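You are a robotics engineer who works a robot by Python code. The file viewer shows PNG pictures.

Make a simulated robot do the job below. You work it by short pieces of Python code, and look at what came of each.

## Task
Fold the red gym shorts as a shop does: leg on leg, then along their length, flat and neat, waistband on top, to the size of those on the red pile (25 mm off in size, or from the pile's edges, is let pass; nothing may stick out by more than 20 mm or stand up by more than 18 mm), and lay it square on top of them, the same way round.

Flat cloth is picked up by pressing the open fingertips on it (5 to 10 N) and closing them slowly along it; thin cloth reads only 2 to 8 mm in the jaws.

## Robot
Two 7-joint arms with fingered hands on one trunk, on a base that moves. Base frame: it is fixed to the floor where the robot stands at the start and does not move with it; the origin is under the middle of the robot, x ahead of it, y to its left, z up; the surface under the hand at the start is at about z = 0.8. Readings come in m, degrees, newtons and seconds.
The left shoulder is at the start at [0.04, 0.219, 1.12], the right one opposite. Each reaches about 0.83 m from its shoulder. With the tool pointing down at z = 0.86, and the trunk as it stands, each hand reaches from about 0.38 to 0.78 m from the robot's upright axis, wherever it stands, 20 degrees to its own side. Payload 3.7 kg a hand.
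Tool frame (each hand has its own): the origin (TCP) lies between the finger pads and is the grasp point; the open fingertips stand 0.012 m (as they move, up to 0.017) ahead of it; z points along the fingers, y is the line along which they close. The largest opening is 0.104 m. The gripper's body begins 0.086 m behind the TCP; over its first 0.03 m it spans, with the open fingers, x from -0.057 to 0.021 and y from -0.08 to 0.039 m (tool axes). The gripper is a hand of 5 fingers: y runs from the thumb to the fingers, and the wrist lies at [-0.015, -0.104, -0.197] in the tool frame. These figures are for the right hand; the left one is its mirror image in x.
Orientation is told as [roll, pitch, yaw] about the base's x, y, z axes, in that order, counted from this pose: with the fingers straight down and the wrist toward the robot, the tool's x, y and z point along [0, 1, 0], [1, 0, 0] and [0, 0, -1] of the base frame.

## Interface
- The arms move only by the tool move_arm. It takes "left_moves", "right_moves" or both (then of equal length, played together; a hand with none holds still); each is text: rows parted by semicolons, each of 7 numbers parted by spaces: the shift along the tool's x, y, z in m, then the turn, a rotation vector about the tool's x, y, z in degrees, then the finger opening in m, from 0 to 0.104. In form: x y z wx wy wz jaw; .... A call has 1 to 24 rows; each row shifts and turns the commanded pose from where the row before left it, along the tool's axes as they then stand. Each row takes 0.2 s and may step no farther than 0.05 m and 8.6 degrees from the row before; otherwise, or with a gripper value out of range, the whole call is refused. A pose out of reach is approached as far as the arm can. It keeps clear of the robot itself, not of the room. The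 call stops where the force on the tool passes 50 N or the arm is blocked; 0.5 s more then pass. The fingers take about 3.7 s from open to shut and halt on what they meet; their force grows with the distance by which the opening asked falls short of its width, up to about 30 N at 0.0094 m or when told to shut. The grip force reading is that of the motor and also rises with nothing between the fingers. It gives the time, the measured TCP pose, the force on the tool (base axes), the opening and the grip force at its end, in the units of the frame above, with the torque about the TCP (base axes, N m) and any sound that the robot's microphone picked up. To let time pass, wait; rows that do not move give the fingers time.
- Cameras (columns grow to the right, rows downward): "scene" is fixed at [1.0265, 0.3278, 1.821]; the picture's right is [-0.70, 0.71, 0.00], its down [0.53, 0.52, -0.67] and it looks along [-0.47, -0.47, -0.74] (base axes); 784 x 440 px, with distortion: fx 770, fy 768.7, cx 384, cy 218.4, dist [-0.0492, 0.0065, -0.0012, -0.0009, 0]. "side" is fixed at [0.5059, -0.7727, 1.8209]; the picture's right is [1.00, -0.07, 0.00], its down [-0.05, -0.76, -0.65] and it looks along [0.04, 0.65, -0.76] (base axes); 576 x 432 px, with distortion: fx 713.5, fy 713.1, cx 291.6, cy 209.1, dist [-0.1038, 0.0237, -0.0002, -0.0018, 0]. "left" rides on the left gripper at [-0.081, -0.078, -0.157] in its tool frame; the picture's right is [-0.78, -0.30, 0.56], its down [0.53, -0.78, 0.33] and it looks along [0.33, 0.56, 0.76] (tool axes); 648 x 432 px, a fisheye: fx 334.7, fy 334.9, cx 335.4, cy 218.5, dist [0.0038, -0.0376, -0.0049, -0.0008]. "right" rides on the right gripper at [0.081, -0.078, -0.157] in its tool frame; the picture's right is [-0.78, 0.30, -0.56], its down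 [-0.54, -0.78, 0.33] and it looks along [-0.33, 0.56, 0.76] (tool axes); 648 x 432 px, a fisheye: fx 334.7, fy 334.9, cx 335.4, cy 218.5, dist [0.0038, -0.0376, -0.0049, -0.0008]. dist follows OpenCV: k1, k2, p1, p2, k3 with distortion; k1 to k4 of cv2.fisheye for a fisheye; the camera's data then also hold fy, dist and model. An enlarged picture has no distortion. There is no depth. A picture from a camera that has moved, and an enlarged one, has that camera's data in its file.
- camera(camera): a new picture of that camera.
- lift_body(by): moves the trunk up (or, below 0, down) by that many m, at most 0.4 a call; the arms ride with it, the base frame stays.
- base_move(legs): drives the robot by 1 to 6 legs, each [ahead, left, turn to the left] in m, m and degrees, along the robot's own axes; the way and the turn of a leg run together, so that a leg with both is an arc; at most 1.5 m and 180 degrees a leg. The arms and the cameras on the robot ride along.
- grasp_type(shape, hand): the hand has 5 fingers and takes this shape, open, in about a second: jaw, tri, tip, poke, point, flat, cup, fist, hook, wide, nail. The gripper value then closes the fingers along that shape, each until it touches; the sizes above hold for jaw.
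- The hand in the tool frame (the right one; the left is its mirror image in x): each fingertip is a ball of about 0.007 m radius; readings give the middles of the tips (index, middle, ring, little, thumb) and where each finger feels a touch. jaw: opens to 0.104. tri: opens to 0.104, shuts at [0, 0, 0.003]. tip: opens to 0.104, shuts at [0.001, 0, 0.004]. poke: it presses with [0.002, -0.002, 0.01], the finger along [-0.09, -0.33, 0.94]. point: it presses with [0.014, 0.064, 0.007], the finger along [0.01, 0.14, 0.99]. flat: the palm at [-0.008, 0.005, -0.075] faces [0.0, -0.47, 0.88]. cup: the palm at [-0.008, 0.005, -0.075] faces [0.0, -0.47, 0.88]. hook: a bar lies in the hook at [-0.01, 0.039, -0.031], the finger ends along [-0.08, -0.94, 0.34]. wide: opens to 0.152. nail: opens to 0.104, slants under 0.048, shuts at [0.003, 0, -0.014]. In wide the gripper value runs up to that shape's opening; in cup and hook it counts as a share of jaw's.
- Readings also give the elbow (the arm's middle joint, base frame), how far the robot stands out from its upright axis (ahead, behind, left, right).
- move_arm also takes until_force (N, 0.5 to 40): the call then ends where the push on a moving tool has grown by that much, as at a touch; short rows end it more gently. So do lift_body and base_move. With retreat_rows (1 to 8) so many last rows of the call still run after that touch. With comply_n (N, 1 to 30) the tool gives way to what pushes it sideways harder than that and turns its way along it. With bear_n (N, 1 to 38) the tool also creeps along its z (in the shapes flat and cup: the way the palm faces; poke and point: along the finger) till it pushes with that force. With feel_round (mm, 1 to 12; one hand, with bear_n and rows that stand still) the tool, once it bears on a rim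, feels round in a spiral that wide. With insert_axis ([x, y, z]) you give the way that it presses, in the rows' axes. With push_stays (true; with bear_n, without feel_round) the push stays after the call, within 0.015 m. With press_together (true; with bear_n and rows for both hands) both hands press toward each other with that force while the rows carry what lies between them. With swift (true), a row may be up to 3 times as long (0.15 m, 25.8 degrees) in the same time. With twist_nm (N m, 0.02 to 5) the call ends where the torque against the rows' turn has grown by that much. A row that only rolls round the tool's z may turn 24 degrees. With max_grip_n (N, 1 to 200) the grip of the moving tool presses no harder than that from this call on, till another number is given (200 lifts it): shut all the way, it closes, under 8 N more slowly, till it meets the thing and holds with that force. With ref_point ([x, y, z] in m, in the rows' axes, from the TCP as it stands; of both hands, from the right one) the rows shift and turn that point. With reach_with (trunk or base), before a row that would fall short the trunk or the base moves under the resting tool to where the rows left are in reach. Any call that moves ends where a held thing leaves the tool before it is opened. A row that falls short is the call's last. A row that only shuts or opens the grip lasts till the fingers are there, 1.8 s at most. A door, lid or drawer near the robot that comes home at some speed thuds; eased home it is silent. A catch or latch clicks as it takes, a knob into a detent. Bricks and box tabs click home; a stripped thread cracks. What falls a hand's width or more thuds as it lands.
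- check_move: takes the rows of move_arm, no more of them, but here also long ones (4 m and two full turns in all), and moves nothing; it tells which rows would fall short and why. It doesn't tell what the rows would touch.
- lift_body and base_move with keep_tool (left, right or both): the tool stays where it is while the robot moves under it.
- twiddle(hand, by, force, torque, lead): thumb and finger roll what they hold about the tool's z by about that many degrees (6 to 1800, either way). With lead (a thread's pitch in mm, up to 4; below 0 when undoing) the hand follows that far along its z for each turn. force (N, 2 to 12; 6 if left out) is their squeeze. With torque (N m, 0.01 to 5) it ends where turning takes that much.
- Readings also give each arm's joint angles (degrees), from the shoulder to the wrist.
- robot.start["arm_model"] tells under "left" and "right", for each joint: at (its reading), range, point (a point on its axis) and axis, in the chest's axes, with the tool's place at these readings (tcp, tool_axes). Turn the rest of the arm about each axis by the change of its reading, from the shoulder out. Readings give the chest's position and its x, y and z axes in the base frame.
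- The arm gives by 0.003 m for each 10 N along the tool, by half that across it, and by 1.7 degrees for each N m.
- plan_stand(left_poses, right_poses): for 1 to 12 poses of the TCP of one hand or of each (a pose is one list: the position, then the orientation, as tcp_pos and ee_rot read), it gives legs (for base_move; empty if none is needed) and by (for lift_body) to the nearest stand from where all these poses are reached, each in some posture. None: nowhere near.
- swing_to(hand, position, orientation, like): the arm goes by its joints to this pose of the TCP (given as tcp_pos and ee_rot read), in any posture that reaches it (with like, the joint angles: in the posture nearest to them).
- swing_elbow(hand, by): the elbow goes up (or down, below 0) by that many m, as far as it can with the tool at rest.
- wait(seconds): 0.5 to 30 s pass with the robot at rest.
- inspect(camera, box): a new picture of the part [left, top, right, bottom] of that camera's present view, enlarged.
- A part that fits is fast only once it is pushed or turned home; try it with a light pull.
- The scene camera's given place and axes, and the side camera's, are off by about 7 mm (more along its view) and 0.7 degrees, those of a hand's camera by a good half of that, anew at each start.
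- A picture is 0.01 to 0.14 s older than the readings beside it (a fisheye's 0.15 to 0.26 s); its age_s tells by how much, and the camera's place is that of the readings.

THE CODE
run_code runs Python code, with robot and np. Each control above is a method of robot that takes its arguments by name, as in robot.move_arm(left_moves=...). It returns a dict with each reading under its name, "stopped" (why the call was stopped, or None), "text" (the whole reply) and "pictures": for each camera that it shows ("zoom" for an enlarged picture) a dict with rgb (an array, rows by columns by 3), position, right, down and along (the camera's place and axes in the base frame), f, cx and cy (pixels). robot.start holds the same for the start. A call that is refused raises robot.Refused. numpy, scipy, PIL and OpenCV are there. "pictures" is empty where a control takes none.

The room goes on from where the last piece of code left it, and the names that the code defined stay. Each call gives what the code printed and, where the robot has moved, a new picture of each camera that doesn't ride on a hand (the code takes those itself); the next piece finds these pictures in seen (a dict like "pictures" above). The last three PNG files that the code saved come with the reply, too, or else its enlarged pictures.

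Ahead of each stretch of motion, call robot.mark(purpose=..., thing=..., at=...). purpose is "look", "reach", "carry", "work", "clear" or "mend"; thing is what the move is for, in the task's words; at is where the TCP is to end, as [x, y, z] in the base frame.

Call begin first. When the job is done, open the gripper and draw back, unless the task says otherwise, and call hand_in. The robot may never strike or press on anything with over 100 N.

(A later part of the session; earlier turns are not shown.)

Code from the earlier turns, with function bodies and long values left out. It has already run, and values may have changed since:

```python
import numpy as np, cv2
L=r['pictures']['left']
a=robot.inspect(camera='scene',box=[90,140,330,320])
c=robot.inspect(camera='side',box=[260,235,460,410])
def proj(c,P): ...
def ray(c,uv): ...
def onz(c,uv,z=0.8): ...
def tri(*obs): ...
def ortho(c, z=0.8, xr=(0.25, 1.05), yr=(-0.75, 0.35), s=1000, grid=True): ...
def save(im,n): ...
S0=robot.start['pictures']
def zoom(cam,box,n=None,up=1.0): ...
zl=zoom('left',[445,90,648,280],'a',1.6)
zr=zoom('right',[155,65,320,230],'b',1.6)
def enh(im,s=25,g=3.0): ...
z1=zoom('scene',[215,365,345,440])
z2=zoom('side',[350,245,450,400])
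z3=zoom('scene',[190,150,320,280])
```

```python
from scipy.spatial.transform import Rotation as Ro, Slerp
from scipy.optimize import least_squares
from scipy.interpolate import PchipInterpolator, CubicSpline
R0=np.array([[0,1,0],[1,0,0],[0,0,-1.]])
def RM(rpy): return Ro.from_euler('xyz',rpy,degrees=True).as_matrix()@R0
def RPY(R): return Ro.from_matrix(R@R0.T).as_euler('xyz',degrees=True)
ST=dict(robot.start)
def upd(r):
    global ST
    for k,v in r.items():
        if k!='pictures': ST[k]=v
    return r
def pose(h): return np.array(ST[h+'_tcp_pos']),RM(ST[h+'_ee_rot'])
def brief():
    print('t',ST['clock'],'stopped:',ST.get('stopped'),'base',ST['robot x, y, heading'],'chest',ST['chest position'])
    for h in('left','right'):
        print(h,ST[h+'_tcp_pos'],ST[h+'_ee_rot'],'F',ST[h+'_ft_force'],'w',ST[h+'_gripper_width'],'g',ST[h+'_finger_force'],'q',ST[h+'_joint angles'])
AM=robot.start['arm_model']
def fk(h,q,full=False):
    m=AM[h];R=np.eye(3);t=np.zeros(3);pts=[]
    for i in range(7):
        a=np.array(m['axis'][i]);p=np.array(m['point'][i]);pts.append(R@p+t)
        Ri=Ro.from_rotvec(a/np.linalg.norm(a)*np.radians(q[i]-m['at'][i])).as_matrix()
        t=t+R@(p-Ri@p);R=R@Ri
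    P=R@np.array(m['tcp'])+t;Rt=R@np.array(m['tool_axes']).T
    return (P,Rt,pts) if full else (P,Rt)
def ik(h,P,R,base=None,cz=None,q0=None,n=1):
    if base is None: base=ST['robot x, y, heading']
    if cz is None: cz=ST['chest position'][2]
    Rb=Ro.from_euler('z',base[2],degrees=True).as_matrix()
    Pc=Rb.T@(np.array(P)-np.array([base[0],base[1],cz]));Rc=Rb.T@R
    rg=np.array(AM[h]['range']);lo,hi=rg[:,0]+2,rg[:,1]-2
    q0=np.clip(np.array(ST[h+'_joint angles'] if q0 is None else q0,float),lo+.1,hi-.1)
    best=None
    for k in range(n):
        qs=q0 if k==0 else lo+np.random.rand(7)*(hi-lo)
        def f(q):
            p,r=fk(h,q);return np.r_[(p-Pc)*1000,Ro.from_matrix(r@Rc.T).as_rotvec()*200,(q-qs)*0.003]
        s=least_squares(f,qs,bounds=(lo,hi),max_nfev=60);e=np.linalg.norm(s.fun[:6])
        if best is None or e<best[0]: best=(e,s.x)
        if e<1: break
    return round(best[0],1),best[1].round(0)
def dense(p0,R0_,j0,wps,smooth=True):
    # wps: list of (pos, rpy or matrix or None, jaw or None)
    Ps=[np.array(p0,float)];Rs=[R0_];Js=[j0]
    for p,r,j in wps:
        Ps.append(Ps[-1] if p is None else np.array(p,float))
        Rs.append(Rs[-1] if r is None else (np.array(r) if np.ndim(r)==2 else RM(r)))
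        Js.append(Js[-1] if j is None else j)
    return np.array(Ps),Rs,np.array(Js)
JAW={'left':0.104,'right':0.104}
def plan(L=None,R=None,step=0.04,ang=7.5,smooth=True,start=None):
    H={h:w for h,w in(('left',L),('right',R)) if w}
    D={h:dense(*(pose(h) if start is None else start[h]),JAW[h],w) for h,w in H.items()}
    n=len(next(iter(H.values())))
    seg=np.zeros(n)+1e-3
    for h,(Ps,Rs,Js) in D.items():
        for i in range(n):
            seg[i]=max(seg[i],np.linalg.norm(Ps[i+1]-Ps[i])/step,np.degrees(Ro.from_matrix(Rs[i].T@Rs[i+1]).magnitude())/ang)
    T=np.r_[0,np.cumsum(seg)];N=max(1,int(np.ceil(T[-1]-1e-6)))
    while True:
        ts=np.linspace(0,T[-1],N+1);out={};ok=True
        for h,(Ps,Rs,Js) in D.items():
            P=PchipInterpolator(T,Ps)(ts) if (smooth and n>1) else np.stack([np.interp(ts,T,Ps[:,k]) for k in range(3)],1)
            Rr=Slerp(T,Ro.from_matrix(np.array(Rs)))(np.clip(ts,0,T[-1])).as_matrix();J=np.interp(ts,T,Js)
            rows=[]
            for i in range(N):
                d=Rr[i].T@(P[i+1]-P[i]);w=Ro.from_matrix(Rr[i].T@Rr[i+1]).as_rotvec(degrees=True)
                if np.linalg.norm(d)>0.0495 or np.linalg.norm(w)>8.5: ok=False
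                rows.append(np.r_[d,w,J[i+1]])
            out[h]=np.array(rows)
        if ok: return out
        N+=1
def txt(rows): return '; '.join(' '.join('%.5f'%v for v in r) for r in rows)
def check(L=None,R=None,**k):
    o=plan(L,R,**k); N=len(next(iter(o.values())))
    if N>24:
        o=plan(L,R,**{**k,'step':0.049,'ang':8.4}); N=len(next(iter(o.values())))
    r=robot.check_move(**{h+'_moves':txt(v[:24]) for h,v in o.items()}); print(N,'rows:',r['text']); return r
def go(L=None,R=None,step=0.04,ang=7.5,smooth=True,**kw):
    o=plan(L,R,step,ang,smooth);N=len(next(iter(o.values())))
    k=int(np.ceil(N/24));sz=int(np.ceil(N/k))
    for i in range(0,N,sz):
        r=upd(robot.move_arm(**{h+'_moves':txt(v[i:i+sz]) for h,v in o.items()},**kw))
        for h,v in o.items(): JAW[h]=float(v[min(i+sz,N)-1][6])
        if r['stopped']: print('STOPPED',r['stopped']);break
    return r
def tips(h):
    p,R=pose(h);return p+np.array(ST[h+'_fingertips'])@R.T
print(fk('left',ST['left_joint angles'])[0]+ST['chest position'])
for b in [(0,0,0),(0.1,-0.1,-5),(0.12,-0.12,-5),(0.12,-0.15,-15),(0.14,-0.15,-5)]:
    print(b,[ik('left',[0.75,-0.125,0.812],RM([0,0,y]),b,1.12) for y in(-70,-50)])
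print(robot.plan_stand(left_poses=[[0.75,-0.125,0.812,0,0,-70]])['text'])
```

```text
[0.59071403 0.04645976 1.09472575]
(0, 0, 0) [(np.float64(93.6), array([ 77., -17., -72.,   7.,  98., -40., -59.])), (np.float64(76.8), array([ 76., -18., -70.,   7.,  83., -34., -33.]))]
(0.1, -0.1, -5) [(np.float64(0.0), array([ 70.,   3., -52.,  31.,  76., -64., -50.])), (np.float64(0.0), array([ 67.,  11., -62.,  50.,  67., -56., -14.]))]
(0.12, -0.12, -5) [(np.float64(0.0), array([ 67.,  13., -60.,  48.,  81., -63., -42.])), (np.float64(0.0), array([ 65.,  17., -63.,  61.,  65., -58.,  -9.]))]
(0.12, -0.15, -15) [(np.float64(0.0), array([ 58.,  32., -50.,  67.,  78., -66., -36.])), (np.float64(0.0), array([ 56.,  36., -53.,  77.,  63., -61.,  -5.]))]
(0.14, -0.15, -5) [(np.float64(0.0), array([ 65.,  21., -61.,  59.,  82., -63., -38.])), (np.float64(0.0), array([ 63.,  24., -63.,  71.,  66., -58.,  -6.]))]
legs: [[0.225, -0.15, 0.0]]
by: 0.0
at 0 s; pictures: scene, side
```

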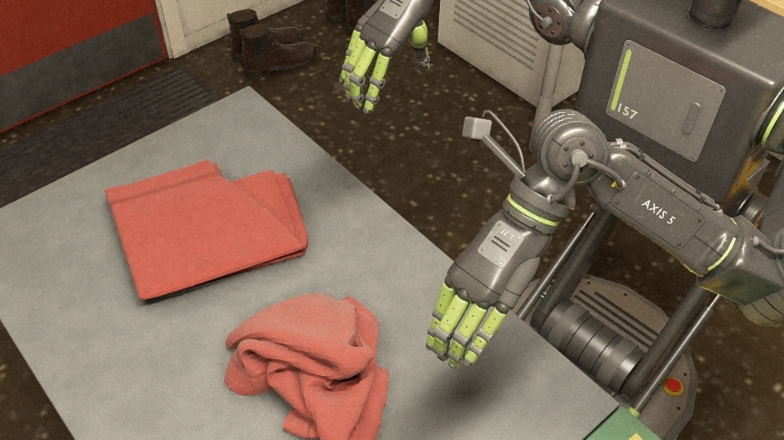

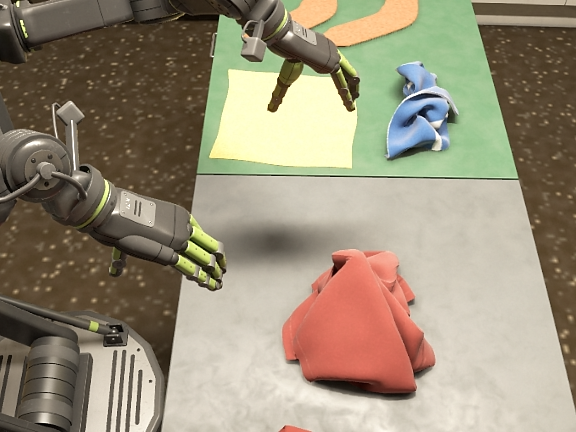

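```python
PILE0=a['pictures']['zoom']
def mark_pts(z,P,up=1.0,col=(0,0,255),rad=0.007):
    im=cv2.resize(z['rgb'],None,fx=up,fy=up,interpolation=cv2.INTER_CUBIC)
    P=np.atleast_2d(P)
    for p,uv in zip(P,proj(z,P)):
        r=z['f']*rad/np.linalg.norm(p-z['position'])*up
        cv2.circle(im,(int(round((uv[0]+.5)*up-.5)),int(round((uv[1]+.5)*up-.5))),max(2,int(r)),col,1,cv2.LINE_AA)
    return im
def zat(cam,P,half=60,c=None):
    c=c or (seen[cam] if cam in('scene','side') else robot.camera(camera=cam)['pictures'][cam])
    u,v=proj(c,P)[0];H,W=c['rgb'].shape[:2]
    u=np.clip(u,half*.6,W-half*.6);v=np.clip(v,half*.6,H-half*.6)
    return zoom(cam,[int(max(0,u-half)),int(max(0,v-half)),int(min(W,u+half)),int(min(H,v+half))])
ims=[];CAL0={}
for cam in('scene','side'):
    row=[]
    for h in('left','right'):
        z=zat(cam,pose(h)[0],65);CAL0[cam,h]=(z,tips(h));row.append(mark_pts(z,tips(h)))
    save(np.hstack(row),'a' if cam=='scene' else 'b')
zp=zoom('right',[270,195,440,345],'c',1.5)
```

```text
at 0 s; pictures: a.png, b.png, c.png
```

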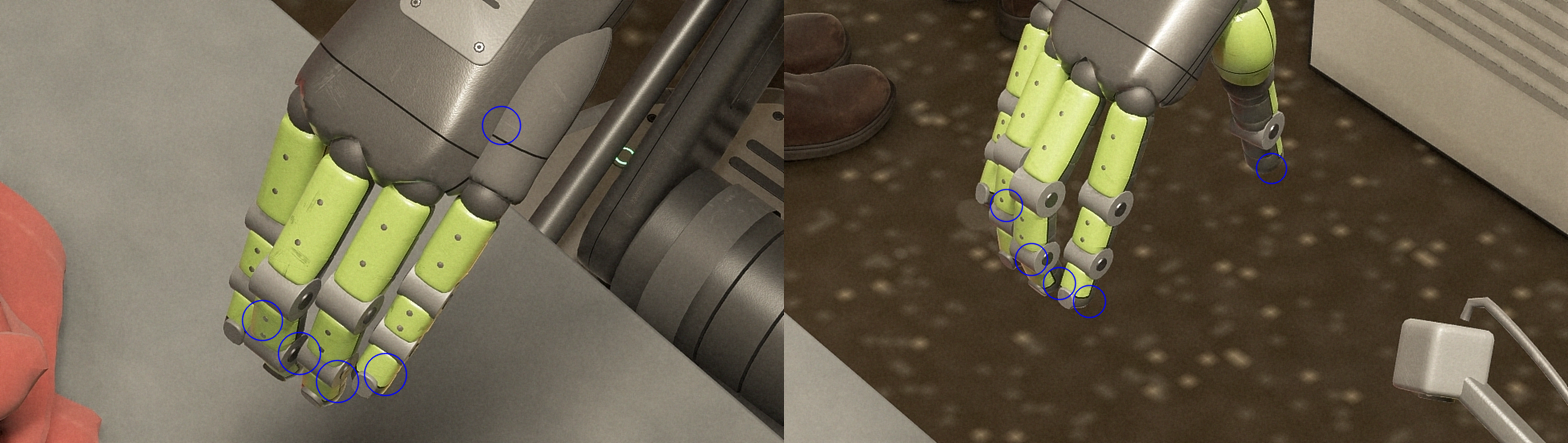

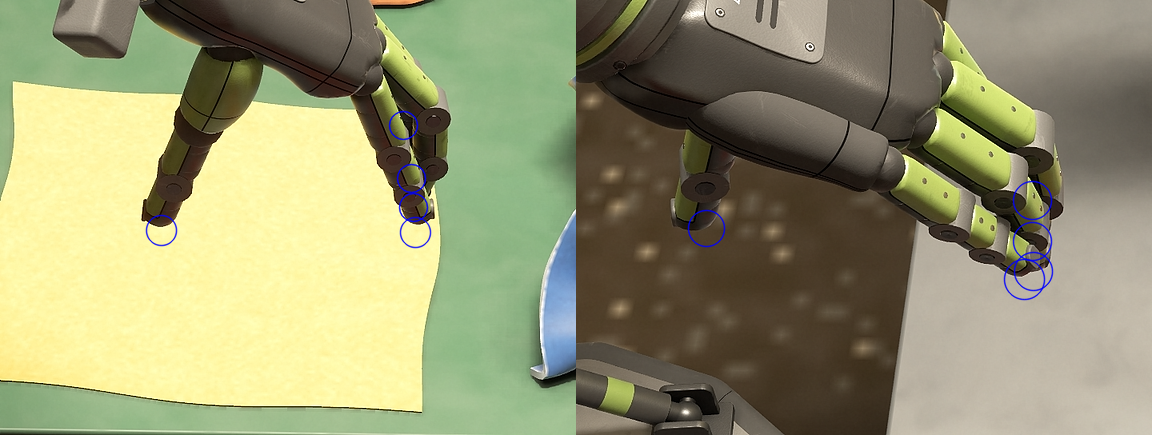

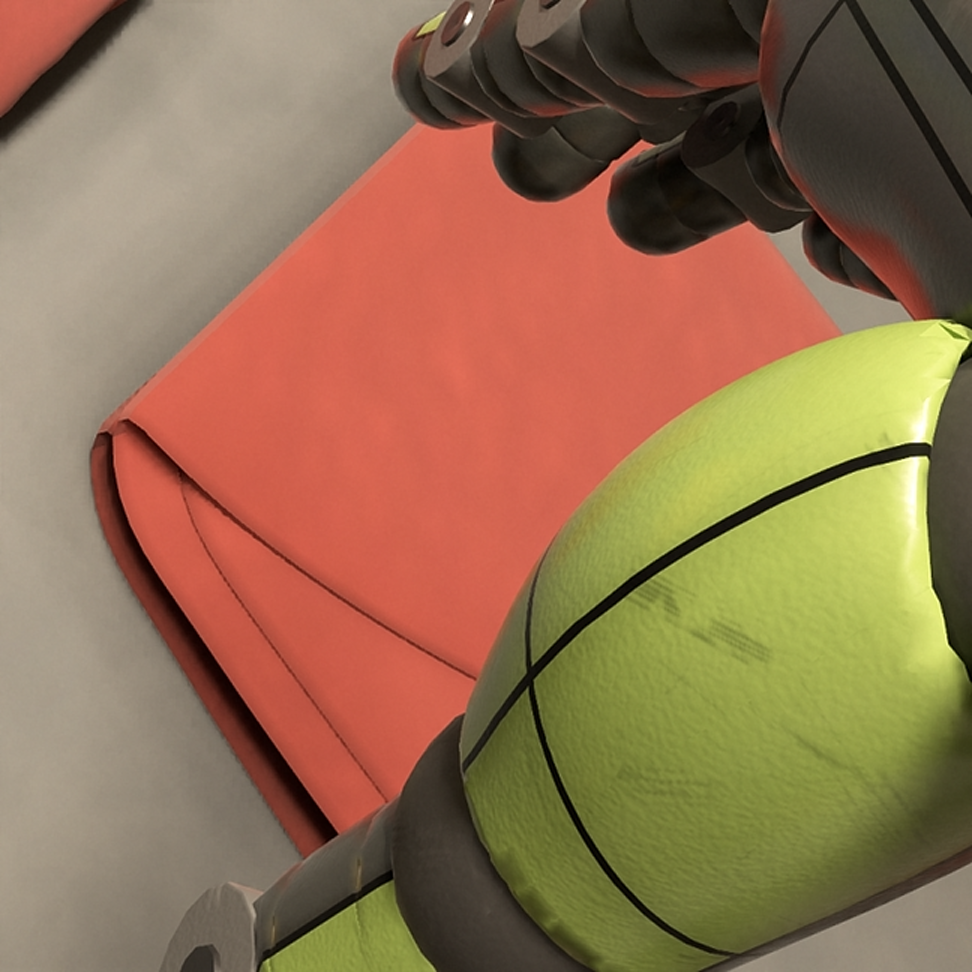

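```python
robot.mark(purpose='reach',thing='waistband corner of the red gym shorts',at=[0.75,-0.125,0.812])
r=upd(robot.base_move(legs=[[0.12,-0.125,-5]]));print(r['text']);brief()
check(L=[([0.752,-0.125,0.92],[0,0,-65],0.05)])
```

```text
clock: 2.1
left_tcp_pos: [0.7081, -0.1382, 1.0924]
left_ee_rot: [0.1, 0.5, -5.3]
left_ft_force: [-0.2, 0.0, 0.2]
left_ft_torque: [-0.01, 0.0, -0.02]
left_gripper_width: 0.1036
left_finger_force: 0.0
left_shape: jaw
left_fingertips: [[-0.0063, 0.0582, 0.0031], [0.0106, 0.0592, 0.0032], [0.0274, 0.06, 0.0], [0.0432, 0.0568, -0.0189], [-0.0002, -0.0585, 0.0016]]
left_joint angles: [93.7, 14.1, -61.6, 76.4, 54.3, -98.6, 51.2]
left_elbow: [0.488, 0.1169, 1.1501]
right_tcp_pos: [0.4813, -0.4353, 1.1282]
right_ee_rot: [0.2, 0.2, -5.3]
right_ft_force: [-0.3, 0.0, -0.6]
right_ft_torque: [0.01, -0.06, 0.0]
right_gripper_width: 0.1036
right_finger_force: 0.0
right_shape: jaw
right_fingertips: [[0.0058, 0.0579, 0.0033], [-0.0117, 0.058, 0.0037], [-0.0274, 0.0589, -0.0002], [-0.0433, 0.0572, -0.0189], [-0.0001, -0.0583, 0.0019]]
right_joint angles: [-1.1, 125.6, 29.0, 122.6, 107.1, -64.0, 49.1]
right_elbow: [0.1331, -0.6059, 1.3119]
trunk travel left (down, up): [-0.357, 0.114]
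robot x, y, heading: [0.1137, -0.13, -5.3]
stands out: [0.67, 0.37, 0.36, 0.55]
chest position: [0.1159, -0.133, 1.1193]
chest axes: [[0.9961, -0.0885, -0.002], [0.0885, 0.9961, 0.0018], [0.0019, -0.0019, 1.0]]
t 2.1 stopped: None base [0.1137, -0.13, -5.3] chest [0.1159, -0.133, 1.1193]
left [0.7081, -0.1382, 1.0924] [0.1, 0.5, -5.3] F [-0.2, 0.0, 0.2] w 0.1036 g 0.0 q [93.7, 14.1, -61.6, 76.4, 54.3, -98.6, 51.2]
right [0.4813, -0.4353, 1.1282] [0.2, 0.2, -5.3] F [-0.3, 0.0, -0.6] w 0.1036 g 0.0 q [-1.1, 125.6, 29.0, 122.6, 107.1, -64.0, 49.1]
8 rows: every row is in reach
left fingertips at the last pose, as now bent (base frame): [[0.77, -0.179, 0.918], [0.786, -0.173, 0.917], [0.802, -0.166, 0.921], [0.814, -0.157, 0.94], [0.726, -0.071, 0.919]]
at 2 s; pictures: scene, side
```

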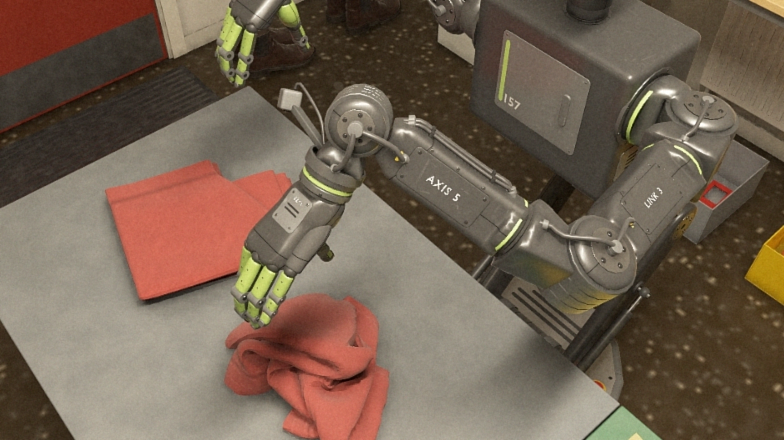

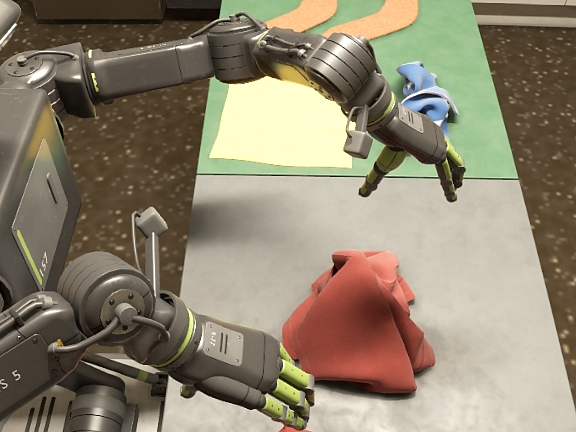

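```python
def cam(n): return robot.camera(camera=n)['pictures'][n]
L1=cam('left');R1=cam('right')
zl1=zat('left',[0.74,-0.17,0.82],70,L1); save(enh(cv2.resize(zl1['rgb'],None,fx=1.5,fy=1.5),g=1.5),'a')
save(R1['rgb'],'b')
zr1=zat('right',[0.6,-0.5,0.82],160,R1); save(cv2.resize(zr1['rgb'],None,fx=1.5,fy=1.5),'c')
```

```text
at 2 s; pictures: a.png, b.png, c.png
```

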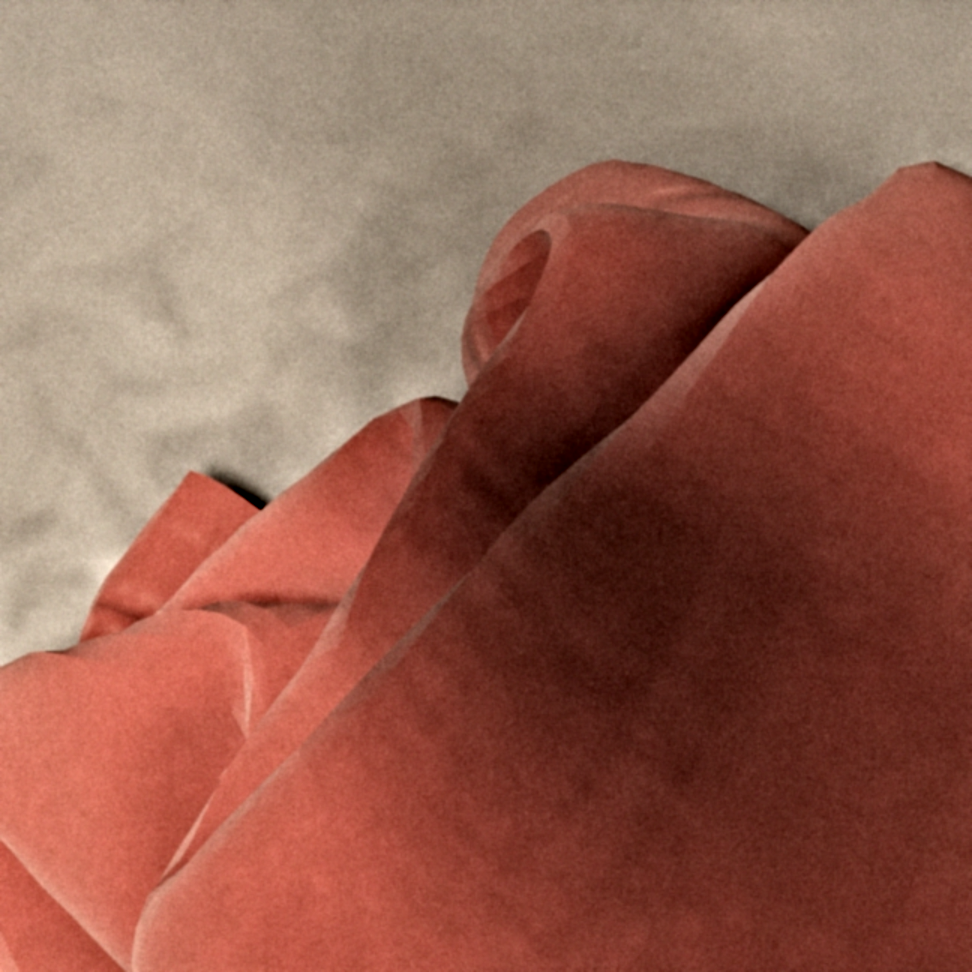

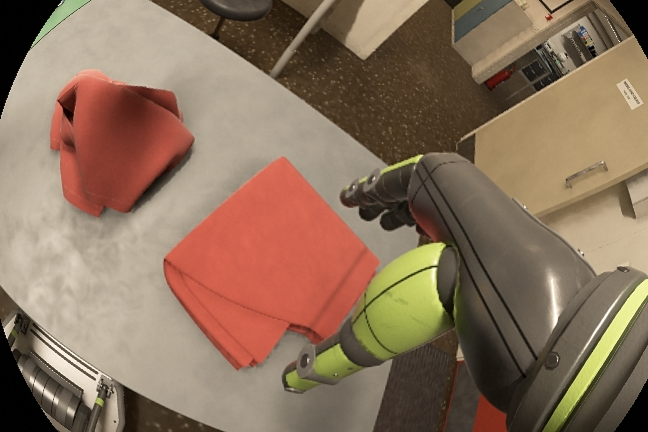

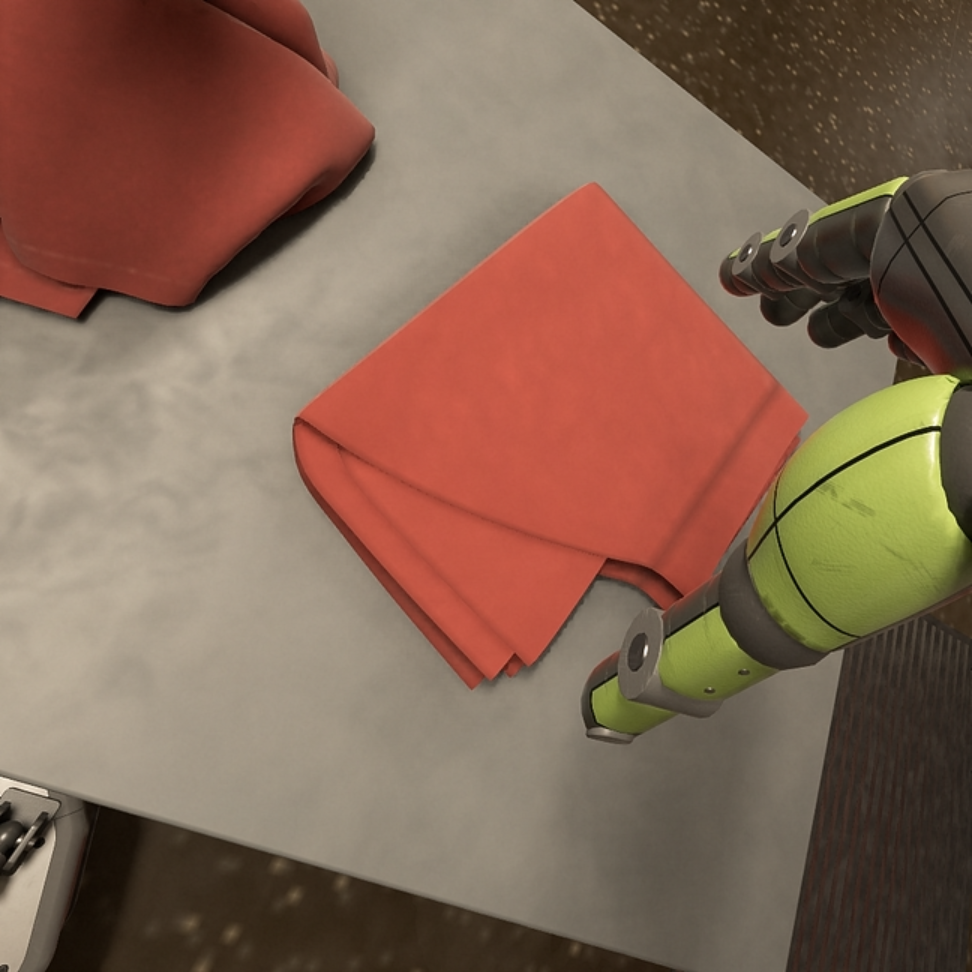

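```python
zb=b['pictures']['zoom'] if isinstance(b,dict) else None
zc=c['pictures']['zoom']
def s_(uv,k): return (np.array(uv,float)+.5)/k-.5
OBS={
'flap':[('scene',z1,s_((572,512),1.4)),('side',z2,s_((657,290),2)),('left',zl,s_((155,507),1.6)),('left',zl1,s_((191,471),1.5))],
'hemB':[('left',zl,s_((775,750),1.6)),('right',zr,s_((543,977),1.6)),('right',zr1,s_((78,318),1.5)),('side',zc,(107,306))],
'hemC':[('left',zl,s_((288,811),1.6)),('right',zr,s_((175,577),1.6)),('side',z2,s_((80,219),2))],
'top':[('left',zl,s_((230,699),1.6)),('right',zr,s_((293,325),1.6)),('side',z2,s_((195,53),2))],
'pFL':[('scene',PILE0,(220,389)),('right',zr1,s_((593,182),1.5))],
'pFR':[('scene',PILE0,(136,122)),('right',zr1,s_((808,417),1.5))],
'pNL':[('scene',z3,s_((893,530),1.6)),('right',zr1,s_((300,418),1.5)),('right',zp,s_((128,420),1.5))],
'leg1':[('scene',z3,s_((724,110),1.6)),('right',zr1,s_((527,667),1.5))],
'leg2':[('scene',z3,s_((792,125),1.6)),('right',zr1,s_((490,680),1.5))],
'leg3':[('scene',z3,s_((819,153),1.6)),('right',zr1,s_((472,689),1.5))],
'tNL':[('side',S0['side'],(197,175.5)),('scene',S0['scene'],(619,405))],
'tFL':[('side',S0['side'],(518,178.5)),('left',L,(317.5,147))],
}
KNOWN=[('side',CAL0['side','left'][0],(160,213),CAL0['side','left'][1][4]),('side',CAL0['side','left'][0],(414,212),CAL0['side','left'][1][0]),
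('side',CAL0['side','right'][0],(696-576,214),CAL0['side','right'][1][4]),
('scene',CAL0['scene','right'][0],(1262-784,160),CAL0['scene','right'][1][4]),('scene',CAL0['scene','right'][0],(1080-784,293),CAL0['scene','right'][1][0]),
('scene',CAL0['scene','left'][0],(378,378),CAL0['scene','left'][1][3])]
CN=['scene','side','left','right'];COR={n:np.zeros(6) for n in CN}
def fix(c,n,x=None):
    if c.get('fixed'): return c
    x=COR[n] if x is None else x
    A=np.stack([c['right'],c['down'],c['along']],1);A2=A@Ro.from_rotvec(x[3:]).as_matrix()
    d=dict(c);d.update(position=c['position']+A@x[:3],right=A2[:,0],down=A2[:,1],along=A2[:,2],fixed=True);return d
def bundle():
    names=list(OBS);P0=np.array([tri(*[(c,uv) for n,c,uv in OBS[k]])[0] for k in names])
    def f(x):
        X={n:x[6*i:6*i+6] for i,n in enumerate(CN)};P=x[24:].reshape(-1,3);r=[]
        for n in CN:
            s=1 if n in('scene','side') else .6
            r+=list(X[n][:3]/(0.005*s))+list(X[n][3:]/np.radians(0.5*s))
        for k,p in zip(names,P):
            for n,c,uv in OBS[k]:
                cc=fix(c,n,X[n]);r+=list(np.cross(p-cc['position'],ray(cc,uv))/(0.0012 if n in('scene','side') else 0.002))
        for n,c,uv,p in KNOWN:
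            cc=fix(c,n,X[n]);r+=list(np.cross(p-cc['position'],ray(cc,uv))/0.003)
        return np.array(r)
    s=least_squares(f,np.r_[np.zeros(24),P0.ravel()])
    for i,n in enumerate(CN): COR[n]=s.x[6*i:6*i+6];print(n,(COR[n][:3]*1000).round(1),np.degrees(COR[n][3:]).round(2))
    print('cost',s.cost)
    return dict(zip(names,s.x[24:].reshape(-1,3)))
PT=bundle()
for k,v in PT.items(): print(k,v.round(4),tri(*[(fix(c,n),uv) for n,c,uv in OBS[k]])[1])
save(ortho(fix(PILE0,'scene'),0.82,(0.4,0.85),(-0.76,-0.3),2000),'a')
save(ortho(fix(zr1,'right'),0.82,(0.4,0.85),(-0.76,-0.3),2000),'b')
```

```text
scene [-1.8 -0.6  5.9] [-0.15  0.38 -0.19]
side [1.9 0.7 1.5] [-0.3   0.01 -0.03]
left [ 2.2 -1.6 -1. ] [ 0.07 -0.02 -0.34]
right [ 0.2 -0.2  0.9] [-0.01  0.05 -0.01]
cost 8.25469598939092
flap [ 0.7624 -0.126   0.8099] [0.0004 0.0013 0.0017 0.0028]
hemB [ 0.5382 -0.2279  0.8078] [0.0012 0.0011 0.0004 0.0007]
hemC [ 0.5892 -0.0845  0.8037] [0.0001 0.     0.0001]
top [ 0.622  -0.0847  0.888 ] [0.0007 0.0009 0.0013]
pFL [ 0.7835 -0.4461  0.8278] [0.0005 0.0005]
pFR [ 0.6909 -0.6977  0.8228] [0.0004 0.0004]
pNL [ 0.5289 -0.3455  0.8239] [0.0013 0.0006 0.0014]
leg1 [ 0.4444 -0.5262  0.8194] [0.001 0.001]
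leg2 [ 0.4317 -0.5066  0.8174] [0.0003 0.0003]
leg3 [ 0.425  -0.5027  0.802 ] [0. 0.]
tNL [0.3882 0.1928 0.7959] [0.0002 0.0002]
tFL [1.0175 0.1385 0.7996] [0.001 0.001]
at 2 s; pictures: a.png, b.png
```

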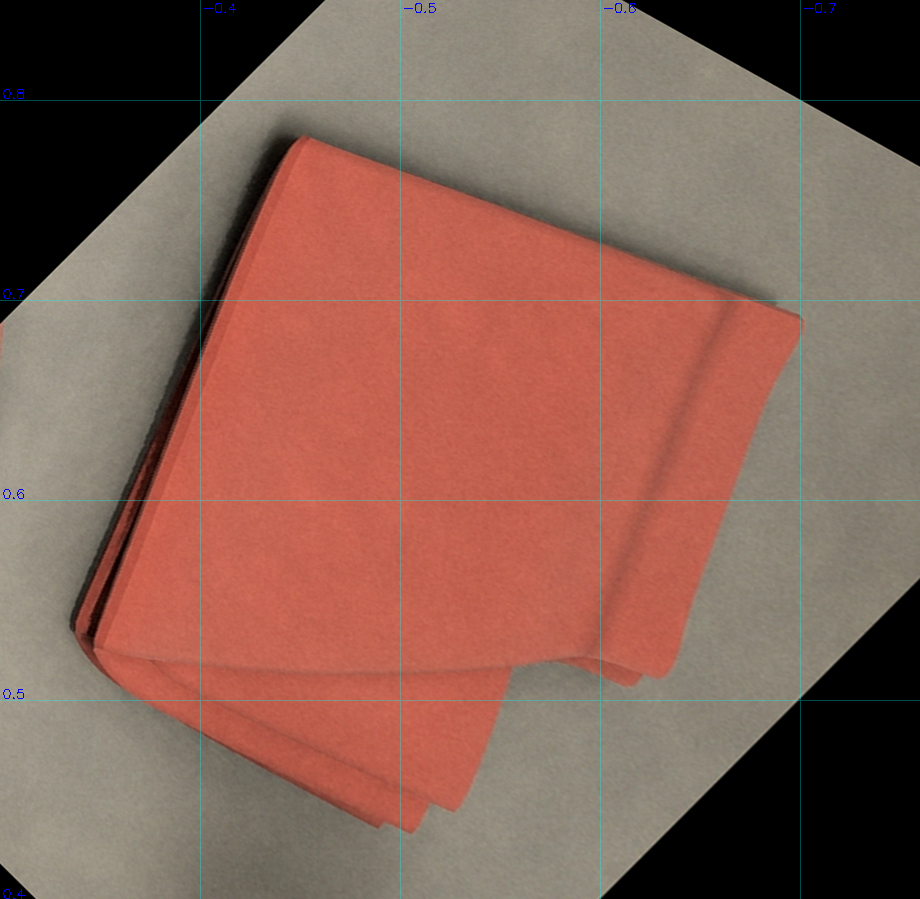

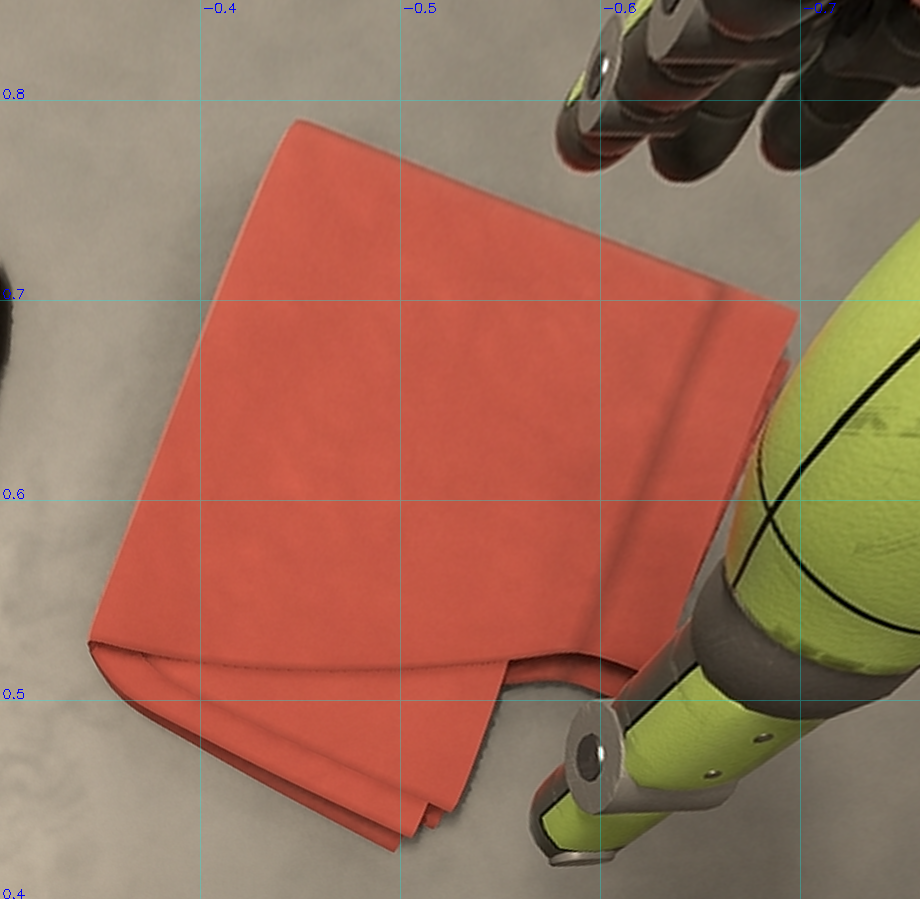

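```python
robot.mark(purpose='reach',thing='waistband corner of the red gym shorts',at=[0.747,-0.121,0.812])
r=go(L=[([0.749,-0.122,0.875],[0,0,-66],0.042)],step=0.03);brief()
def fc(n): return fix(cam(n),n)
def fz(camn,P,half=60):
    return fix(zat(camn,P,half,cam(camn)),camn)
T=tips('left');Td=T.copy();Td[:,2]=0.808
z=fz('left',[0.75,-0.12,0.83],90);ZH=z;save(mark_pts(z,np.r_[T,Td,[PT['flap']]],1.5),'a')
z=fz('scene',[0.75,-0.12,0.84],60);save(mark_pts(z,np.r_[T,Td],1.5),'b')
z=fz('side',[0.75,-0.12,0.84],60);save(mark_pts(z,np.r_[T,Td],1.5),'c')
```

```text
t 5.1 stopped: None base [0.1137, -0.1299, -5.3] chest [0.1156, -0.1321, 1.1187]
left [0.7483, -0.1207, 0.877] [0.1, -0.2, -65.8] F [0.2, 0.3, 0.0] w 0.0392 g 0.1 q [71.5, 18.2, -58.5, 57.2, 79.6, -67.9, -31.4]
right [0.4812, -0.4349, 1.1285] [0.2, 0.2, -5.2] F [0.2, 0.1, -0.1] w 0.1036 g 0.0 q [-1.0, 125.6, 29.0, 122.5, 107.1, -64.0, 48.9]
at 5 s; pictures: scene, side, a.png, b.png, c.png
```

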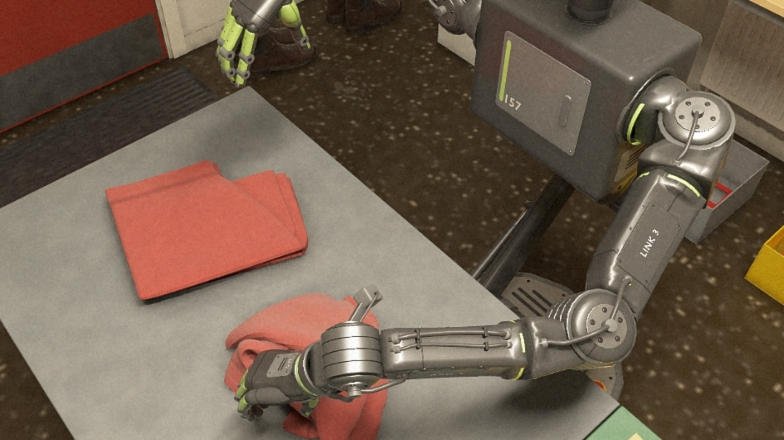

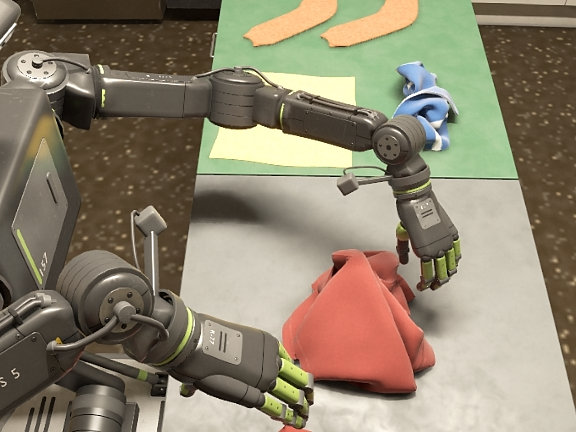

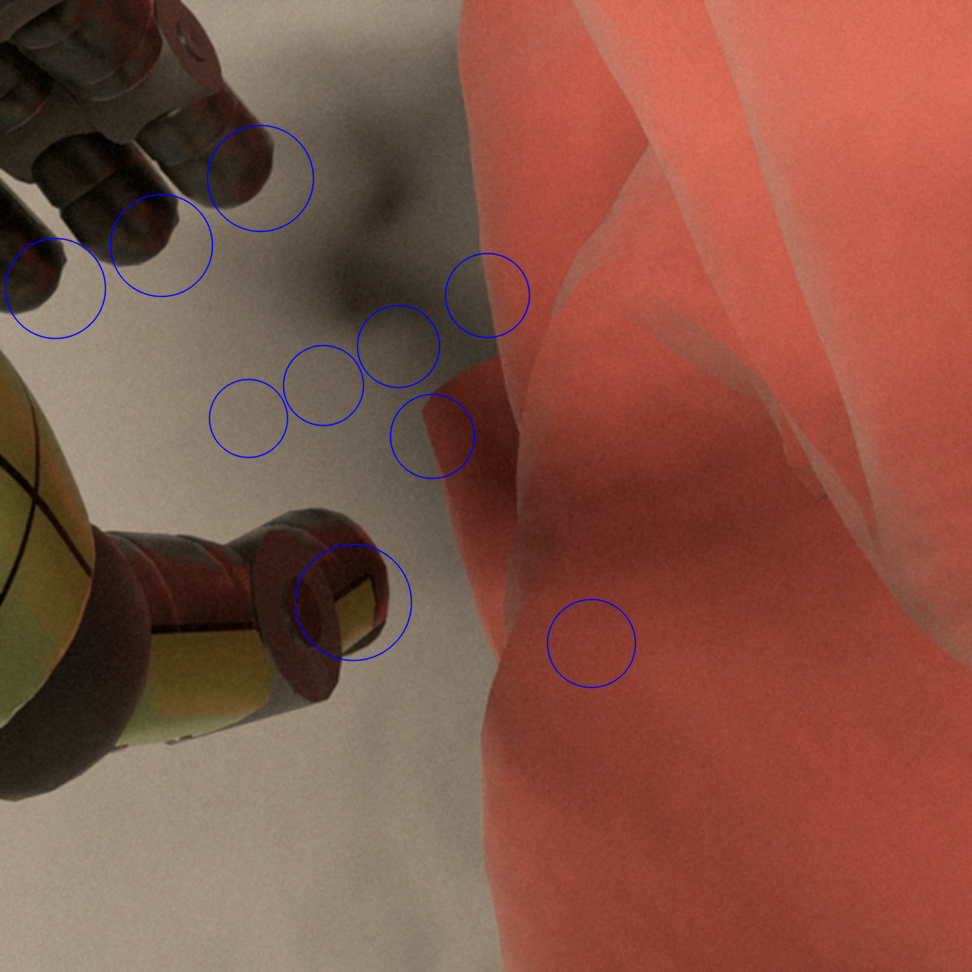

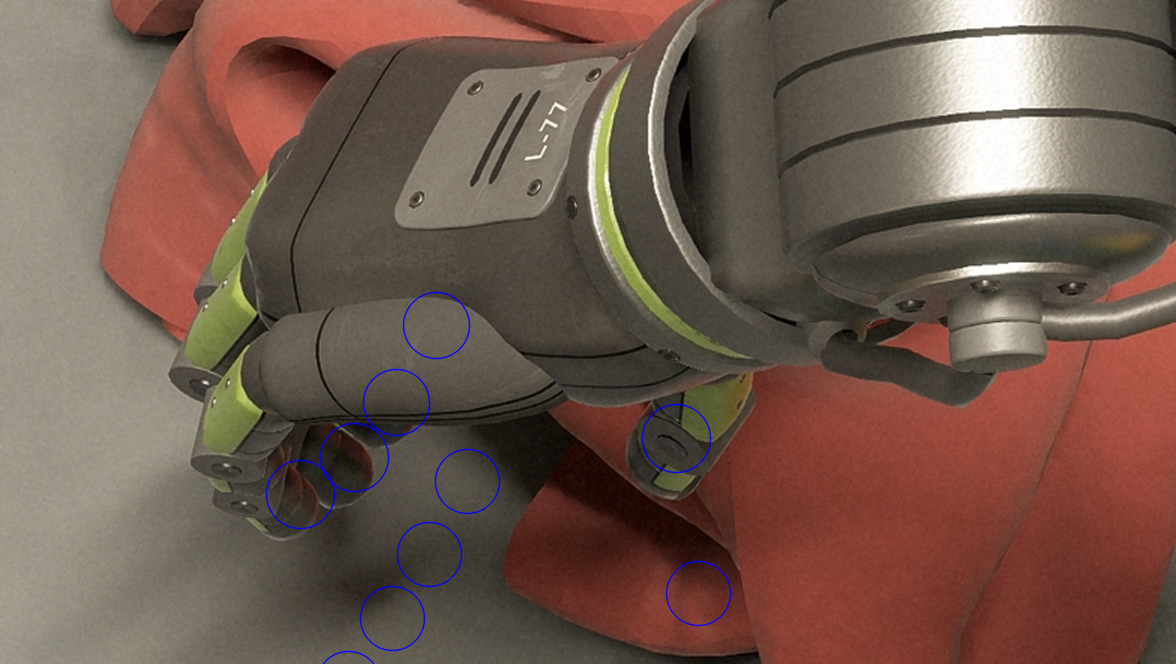

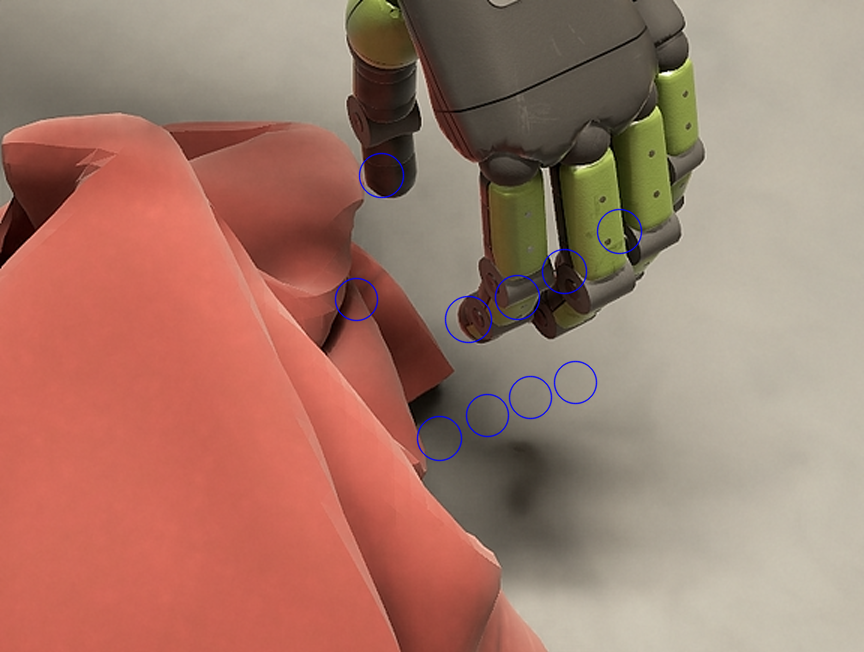

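```python
def raw(z,n):
    # undo the correction
    x=COR[n];A2=np.stack([z['right'],z['down'],z['along']],1);A=A2@Ro.from_rotvec(x[3:]).as_matrix().T
    d=dict(z);d.update(position=z['position']-A@x[:3],right=A[:,0],down=A[:,1],along=A[:,2],fixed=False);return d
zh=raw(ZH,'left');zsd=raw(z,'side')
OBS['flap']+=[('left',zh,s_((422,410),1.5))]
KN2=[('left',zh,s_((224,160),1.5),T[0]),('left',zh,s_((126,216),1.5),T[1]),('left',zh,s_((338,590),1.5),T[4]),
     ('side',zsd,s_((389,178),1.5),T[4]),('side',zsd,s_((480,324),1.5),T[0])]
KNOWN+=KN2*2
PT=bundle();print(PT['flap'],PT['tNL'],PT['pFL'])
zh2=fix(zh,'left');z1f=fix(z1,'scene')
for uv in [(572,512),(655,365),(870,605),(780,575),(830,480),(740,425)]:
    print(uv,onz(z1f,s_(uv,1.4),0.81).round(3))
print(T)
print([onz(zh2,s_(uv,1.5),0.81).round(3) for uv in [(422,410),(497,355),(498,660)]])
print([onz(zh2,s_(uv,1.5),0.85).round(3) for uv in [(497,355),(518,450),(512,600),(482,730)]])
```

```text
scene [-2.2 -0.1  7.9] [-0.07  0.44 -0.24]
side [2.4 0.4 3.6] [-0.31 -0.09  0.08]
left [ 5.1  0.7 -0.5] [ 0.1  -0.07 -0.46]
right [-0.1  0.3  0.5] [-0.06  0.02 -0.04]
cost 12.512276742688952
[ 0.76005854 -0.12661398  0.81019496] [0.38685868 0.19208863 0.79715495] [ 0.78158521 -0.44580216  0.82823618]
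(572, 512) [ 0.761 -0.127  0.81 ]
(655, 365) [ 0.732 -0.138  0.81 ]
(870, 605) [ 0.736 -0.077  0.81 ]
(780, 575) [ 0.743 -0.092  0.81 ]
(830, 480) [ 0.725 -0.099  0.81 ]
(740, 425) [ 0.729 -0.118  0.81 ]
[[ 0.75382814 -0.148598    0.87348555]
 [ 0.77014821 -0.14148568  0.87271732]
 [ 0.78473315 -0.13590109  0.87704766]
 [ 0.80001876 -0.13117735  0.88928229]
 [ 0.73677064 -0.09552283  0.87430298]]
[array([ 0.761, -0.128,  0.81 ]), array([ 0.748, -0.136,  0.81 ]), array([ 0.747, -0.091,  0.81 ])]
[array([ 0.728, -0.126,  0.85 ]), array([ 0.725, -0.114,  0.85 ]), array([ 0.726, -0.096,  0.85 ]), array([ 0.73 , -0.081,  0.85 ])]
at 5 s; pictures: none, as the robot has not moved
```

```python
r=go(L=[([0.751,-0.125,0.835],None,None),([0.7475,-0.125,0.822],None,None)],step=0.02);brief()
r=go(L=[([0.747,-0.125,0.800],None,None)],step=0.005,until_force=4);brief();print(r['text'])
T=tips('left')
z=fz('left',[0.75,-0.12,0.81],90);save(mark_pts(z,T,1.5),'a')
z=fz('scene',[0.75,-0.12,0.82],50);save(mark_pts(z,T,1.5),'b')
z=fz('side',[0.75,-0.12,0.82],50);save(mark_pts(z,T,1.5),'c')
```

```text
t 6.1 stopped: None base [0.1137, -0.1299, -5.3] chest [0.1157, -0.1321, 1.1187]
left [0.7474, -0.1248, 0.8219] [0.0, -0.1, -65.9] F [0.3, 0.2, 0.3] w 0.0392 g 0.0 q [66.8, 16.3, -58.7, 53.7, 78.2, -63.3, -35.2]
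right [0.4812, -0.4348, 1.1285] [0.2, 0.2, -5.2] F [0.1, 0.2, -0.1] w 0.1036 g 0.0 q [-1.0, 125.6, 29.0, 122.5, 107.1, -64.0, 48.9]
STOPPED stopped in row 4 (left hand): the force on the tool changed by as much as was asked; the commanded pose now lies on the row's line, as far along as the tool got
t 7.5 stopped: stopped in row 4 (left hand): the force on the tool changed by as much as was asked; the commanded pose now lies on the row's line, as far along as the tool got base [0.1137, -0.1299, -5.3] chest [0.1156, -0.1322, 1.1186]
left [0.7474, -0.1255, 0.8116] [0.0, 0.1, -65.9] F [0.2, 0.4, 2.2] w 0.0402 g 0.1 q [66.0, 15.8, -58.6, 52.6, 77.8, -62.6, -36.1]
right [0.4815, -0.4349, 1.1284] [0.1, 0.2, -5.2] F [-0.1, 0.1, -0.2] w 0.1036 g 0.0 q [-1.1, 125.7, 29.0, 122.4, 107.1, -64.0, 48.8]
clock: 7.5
left_tcp_pos: [0.7474, -0.1255, 0.8116]
left_ee_rot: [0.0, 0.1, -65.9]
left_ft_force: [0.2, 0.4, 2.2]
left_ft_torque: [-0.04, 0.06, -0.02]
left_gripper_width: 0.0402
left_finger_force: 0.1
left_shape: jaw
left_fingertips: [[-0.0064, 0.0277, 0.0036], [0.0114, 0.0279, 0.0044], [0.027, 0.0288, 0.0001], [0.0429, 0.0308, -0.0121], [0.0, -0.0294, 0.0026]]
left_joint angles: [66.0, 15.8, -58.6, 52.6, 77.8, -62.6, -36.1]
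left_elbow: [0.4649, 0.1279, 1.0021]
right_tcp_pos: [0.4815, -0.4349, 1.1284]
right_ee_rot: [0.1, 0.2, -5.2]
right_ft_force: [-0.1, 0.1, -0.2]
right_ft_torque: [-0.02, -0.02, 0.01]
right_gripper_width: 0.1036
right_finger_force: 0.0
right_shape: jaw
right_fingertips: [[0.0058, 0.0579, 0.0033], [-0.0117, 0.058, 0.0037], [-0.0274, 0.0589, -0.0002], [-0.0433, 0.0572, -0.0189], [-0.0001, -0.0583, 0.0019]]
right_joint angles: [-1.1, 125.7, 29.0, 122.4, 107.1, -64.0, 48.8]
right_elbow: [0.133, -0.6058, 1.3121]
left joints allow a turn about the tool's z of: [20.0, -130.0]
trunk travel left (down, up): [-0.356, 0.115]
robot x, y, heading: [0.1137, -0.1299, -5.3]
stands out: [0.7, 0.37, 0.37, 0.55]
chest position: [0.1156, -0.1322, 1.1186]
chest axes: [[0.9961, -0.0884, -0.0018], [0.0884, 0.9961, 0.001], [0.0017, -0.0012, 1.0]]
stopped in row 4 (left hand): the force on the tool changed by as much as was asked; the commanded pose now lies on the row's line, as far along as the tool got
at 8 s; pictures: scene, side, a.png, b.png, c.png
```

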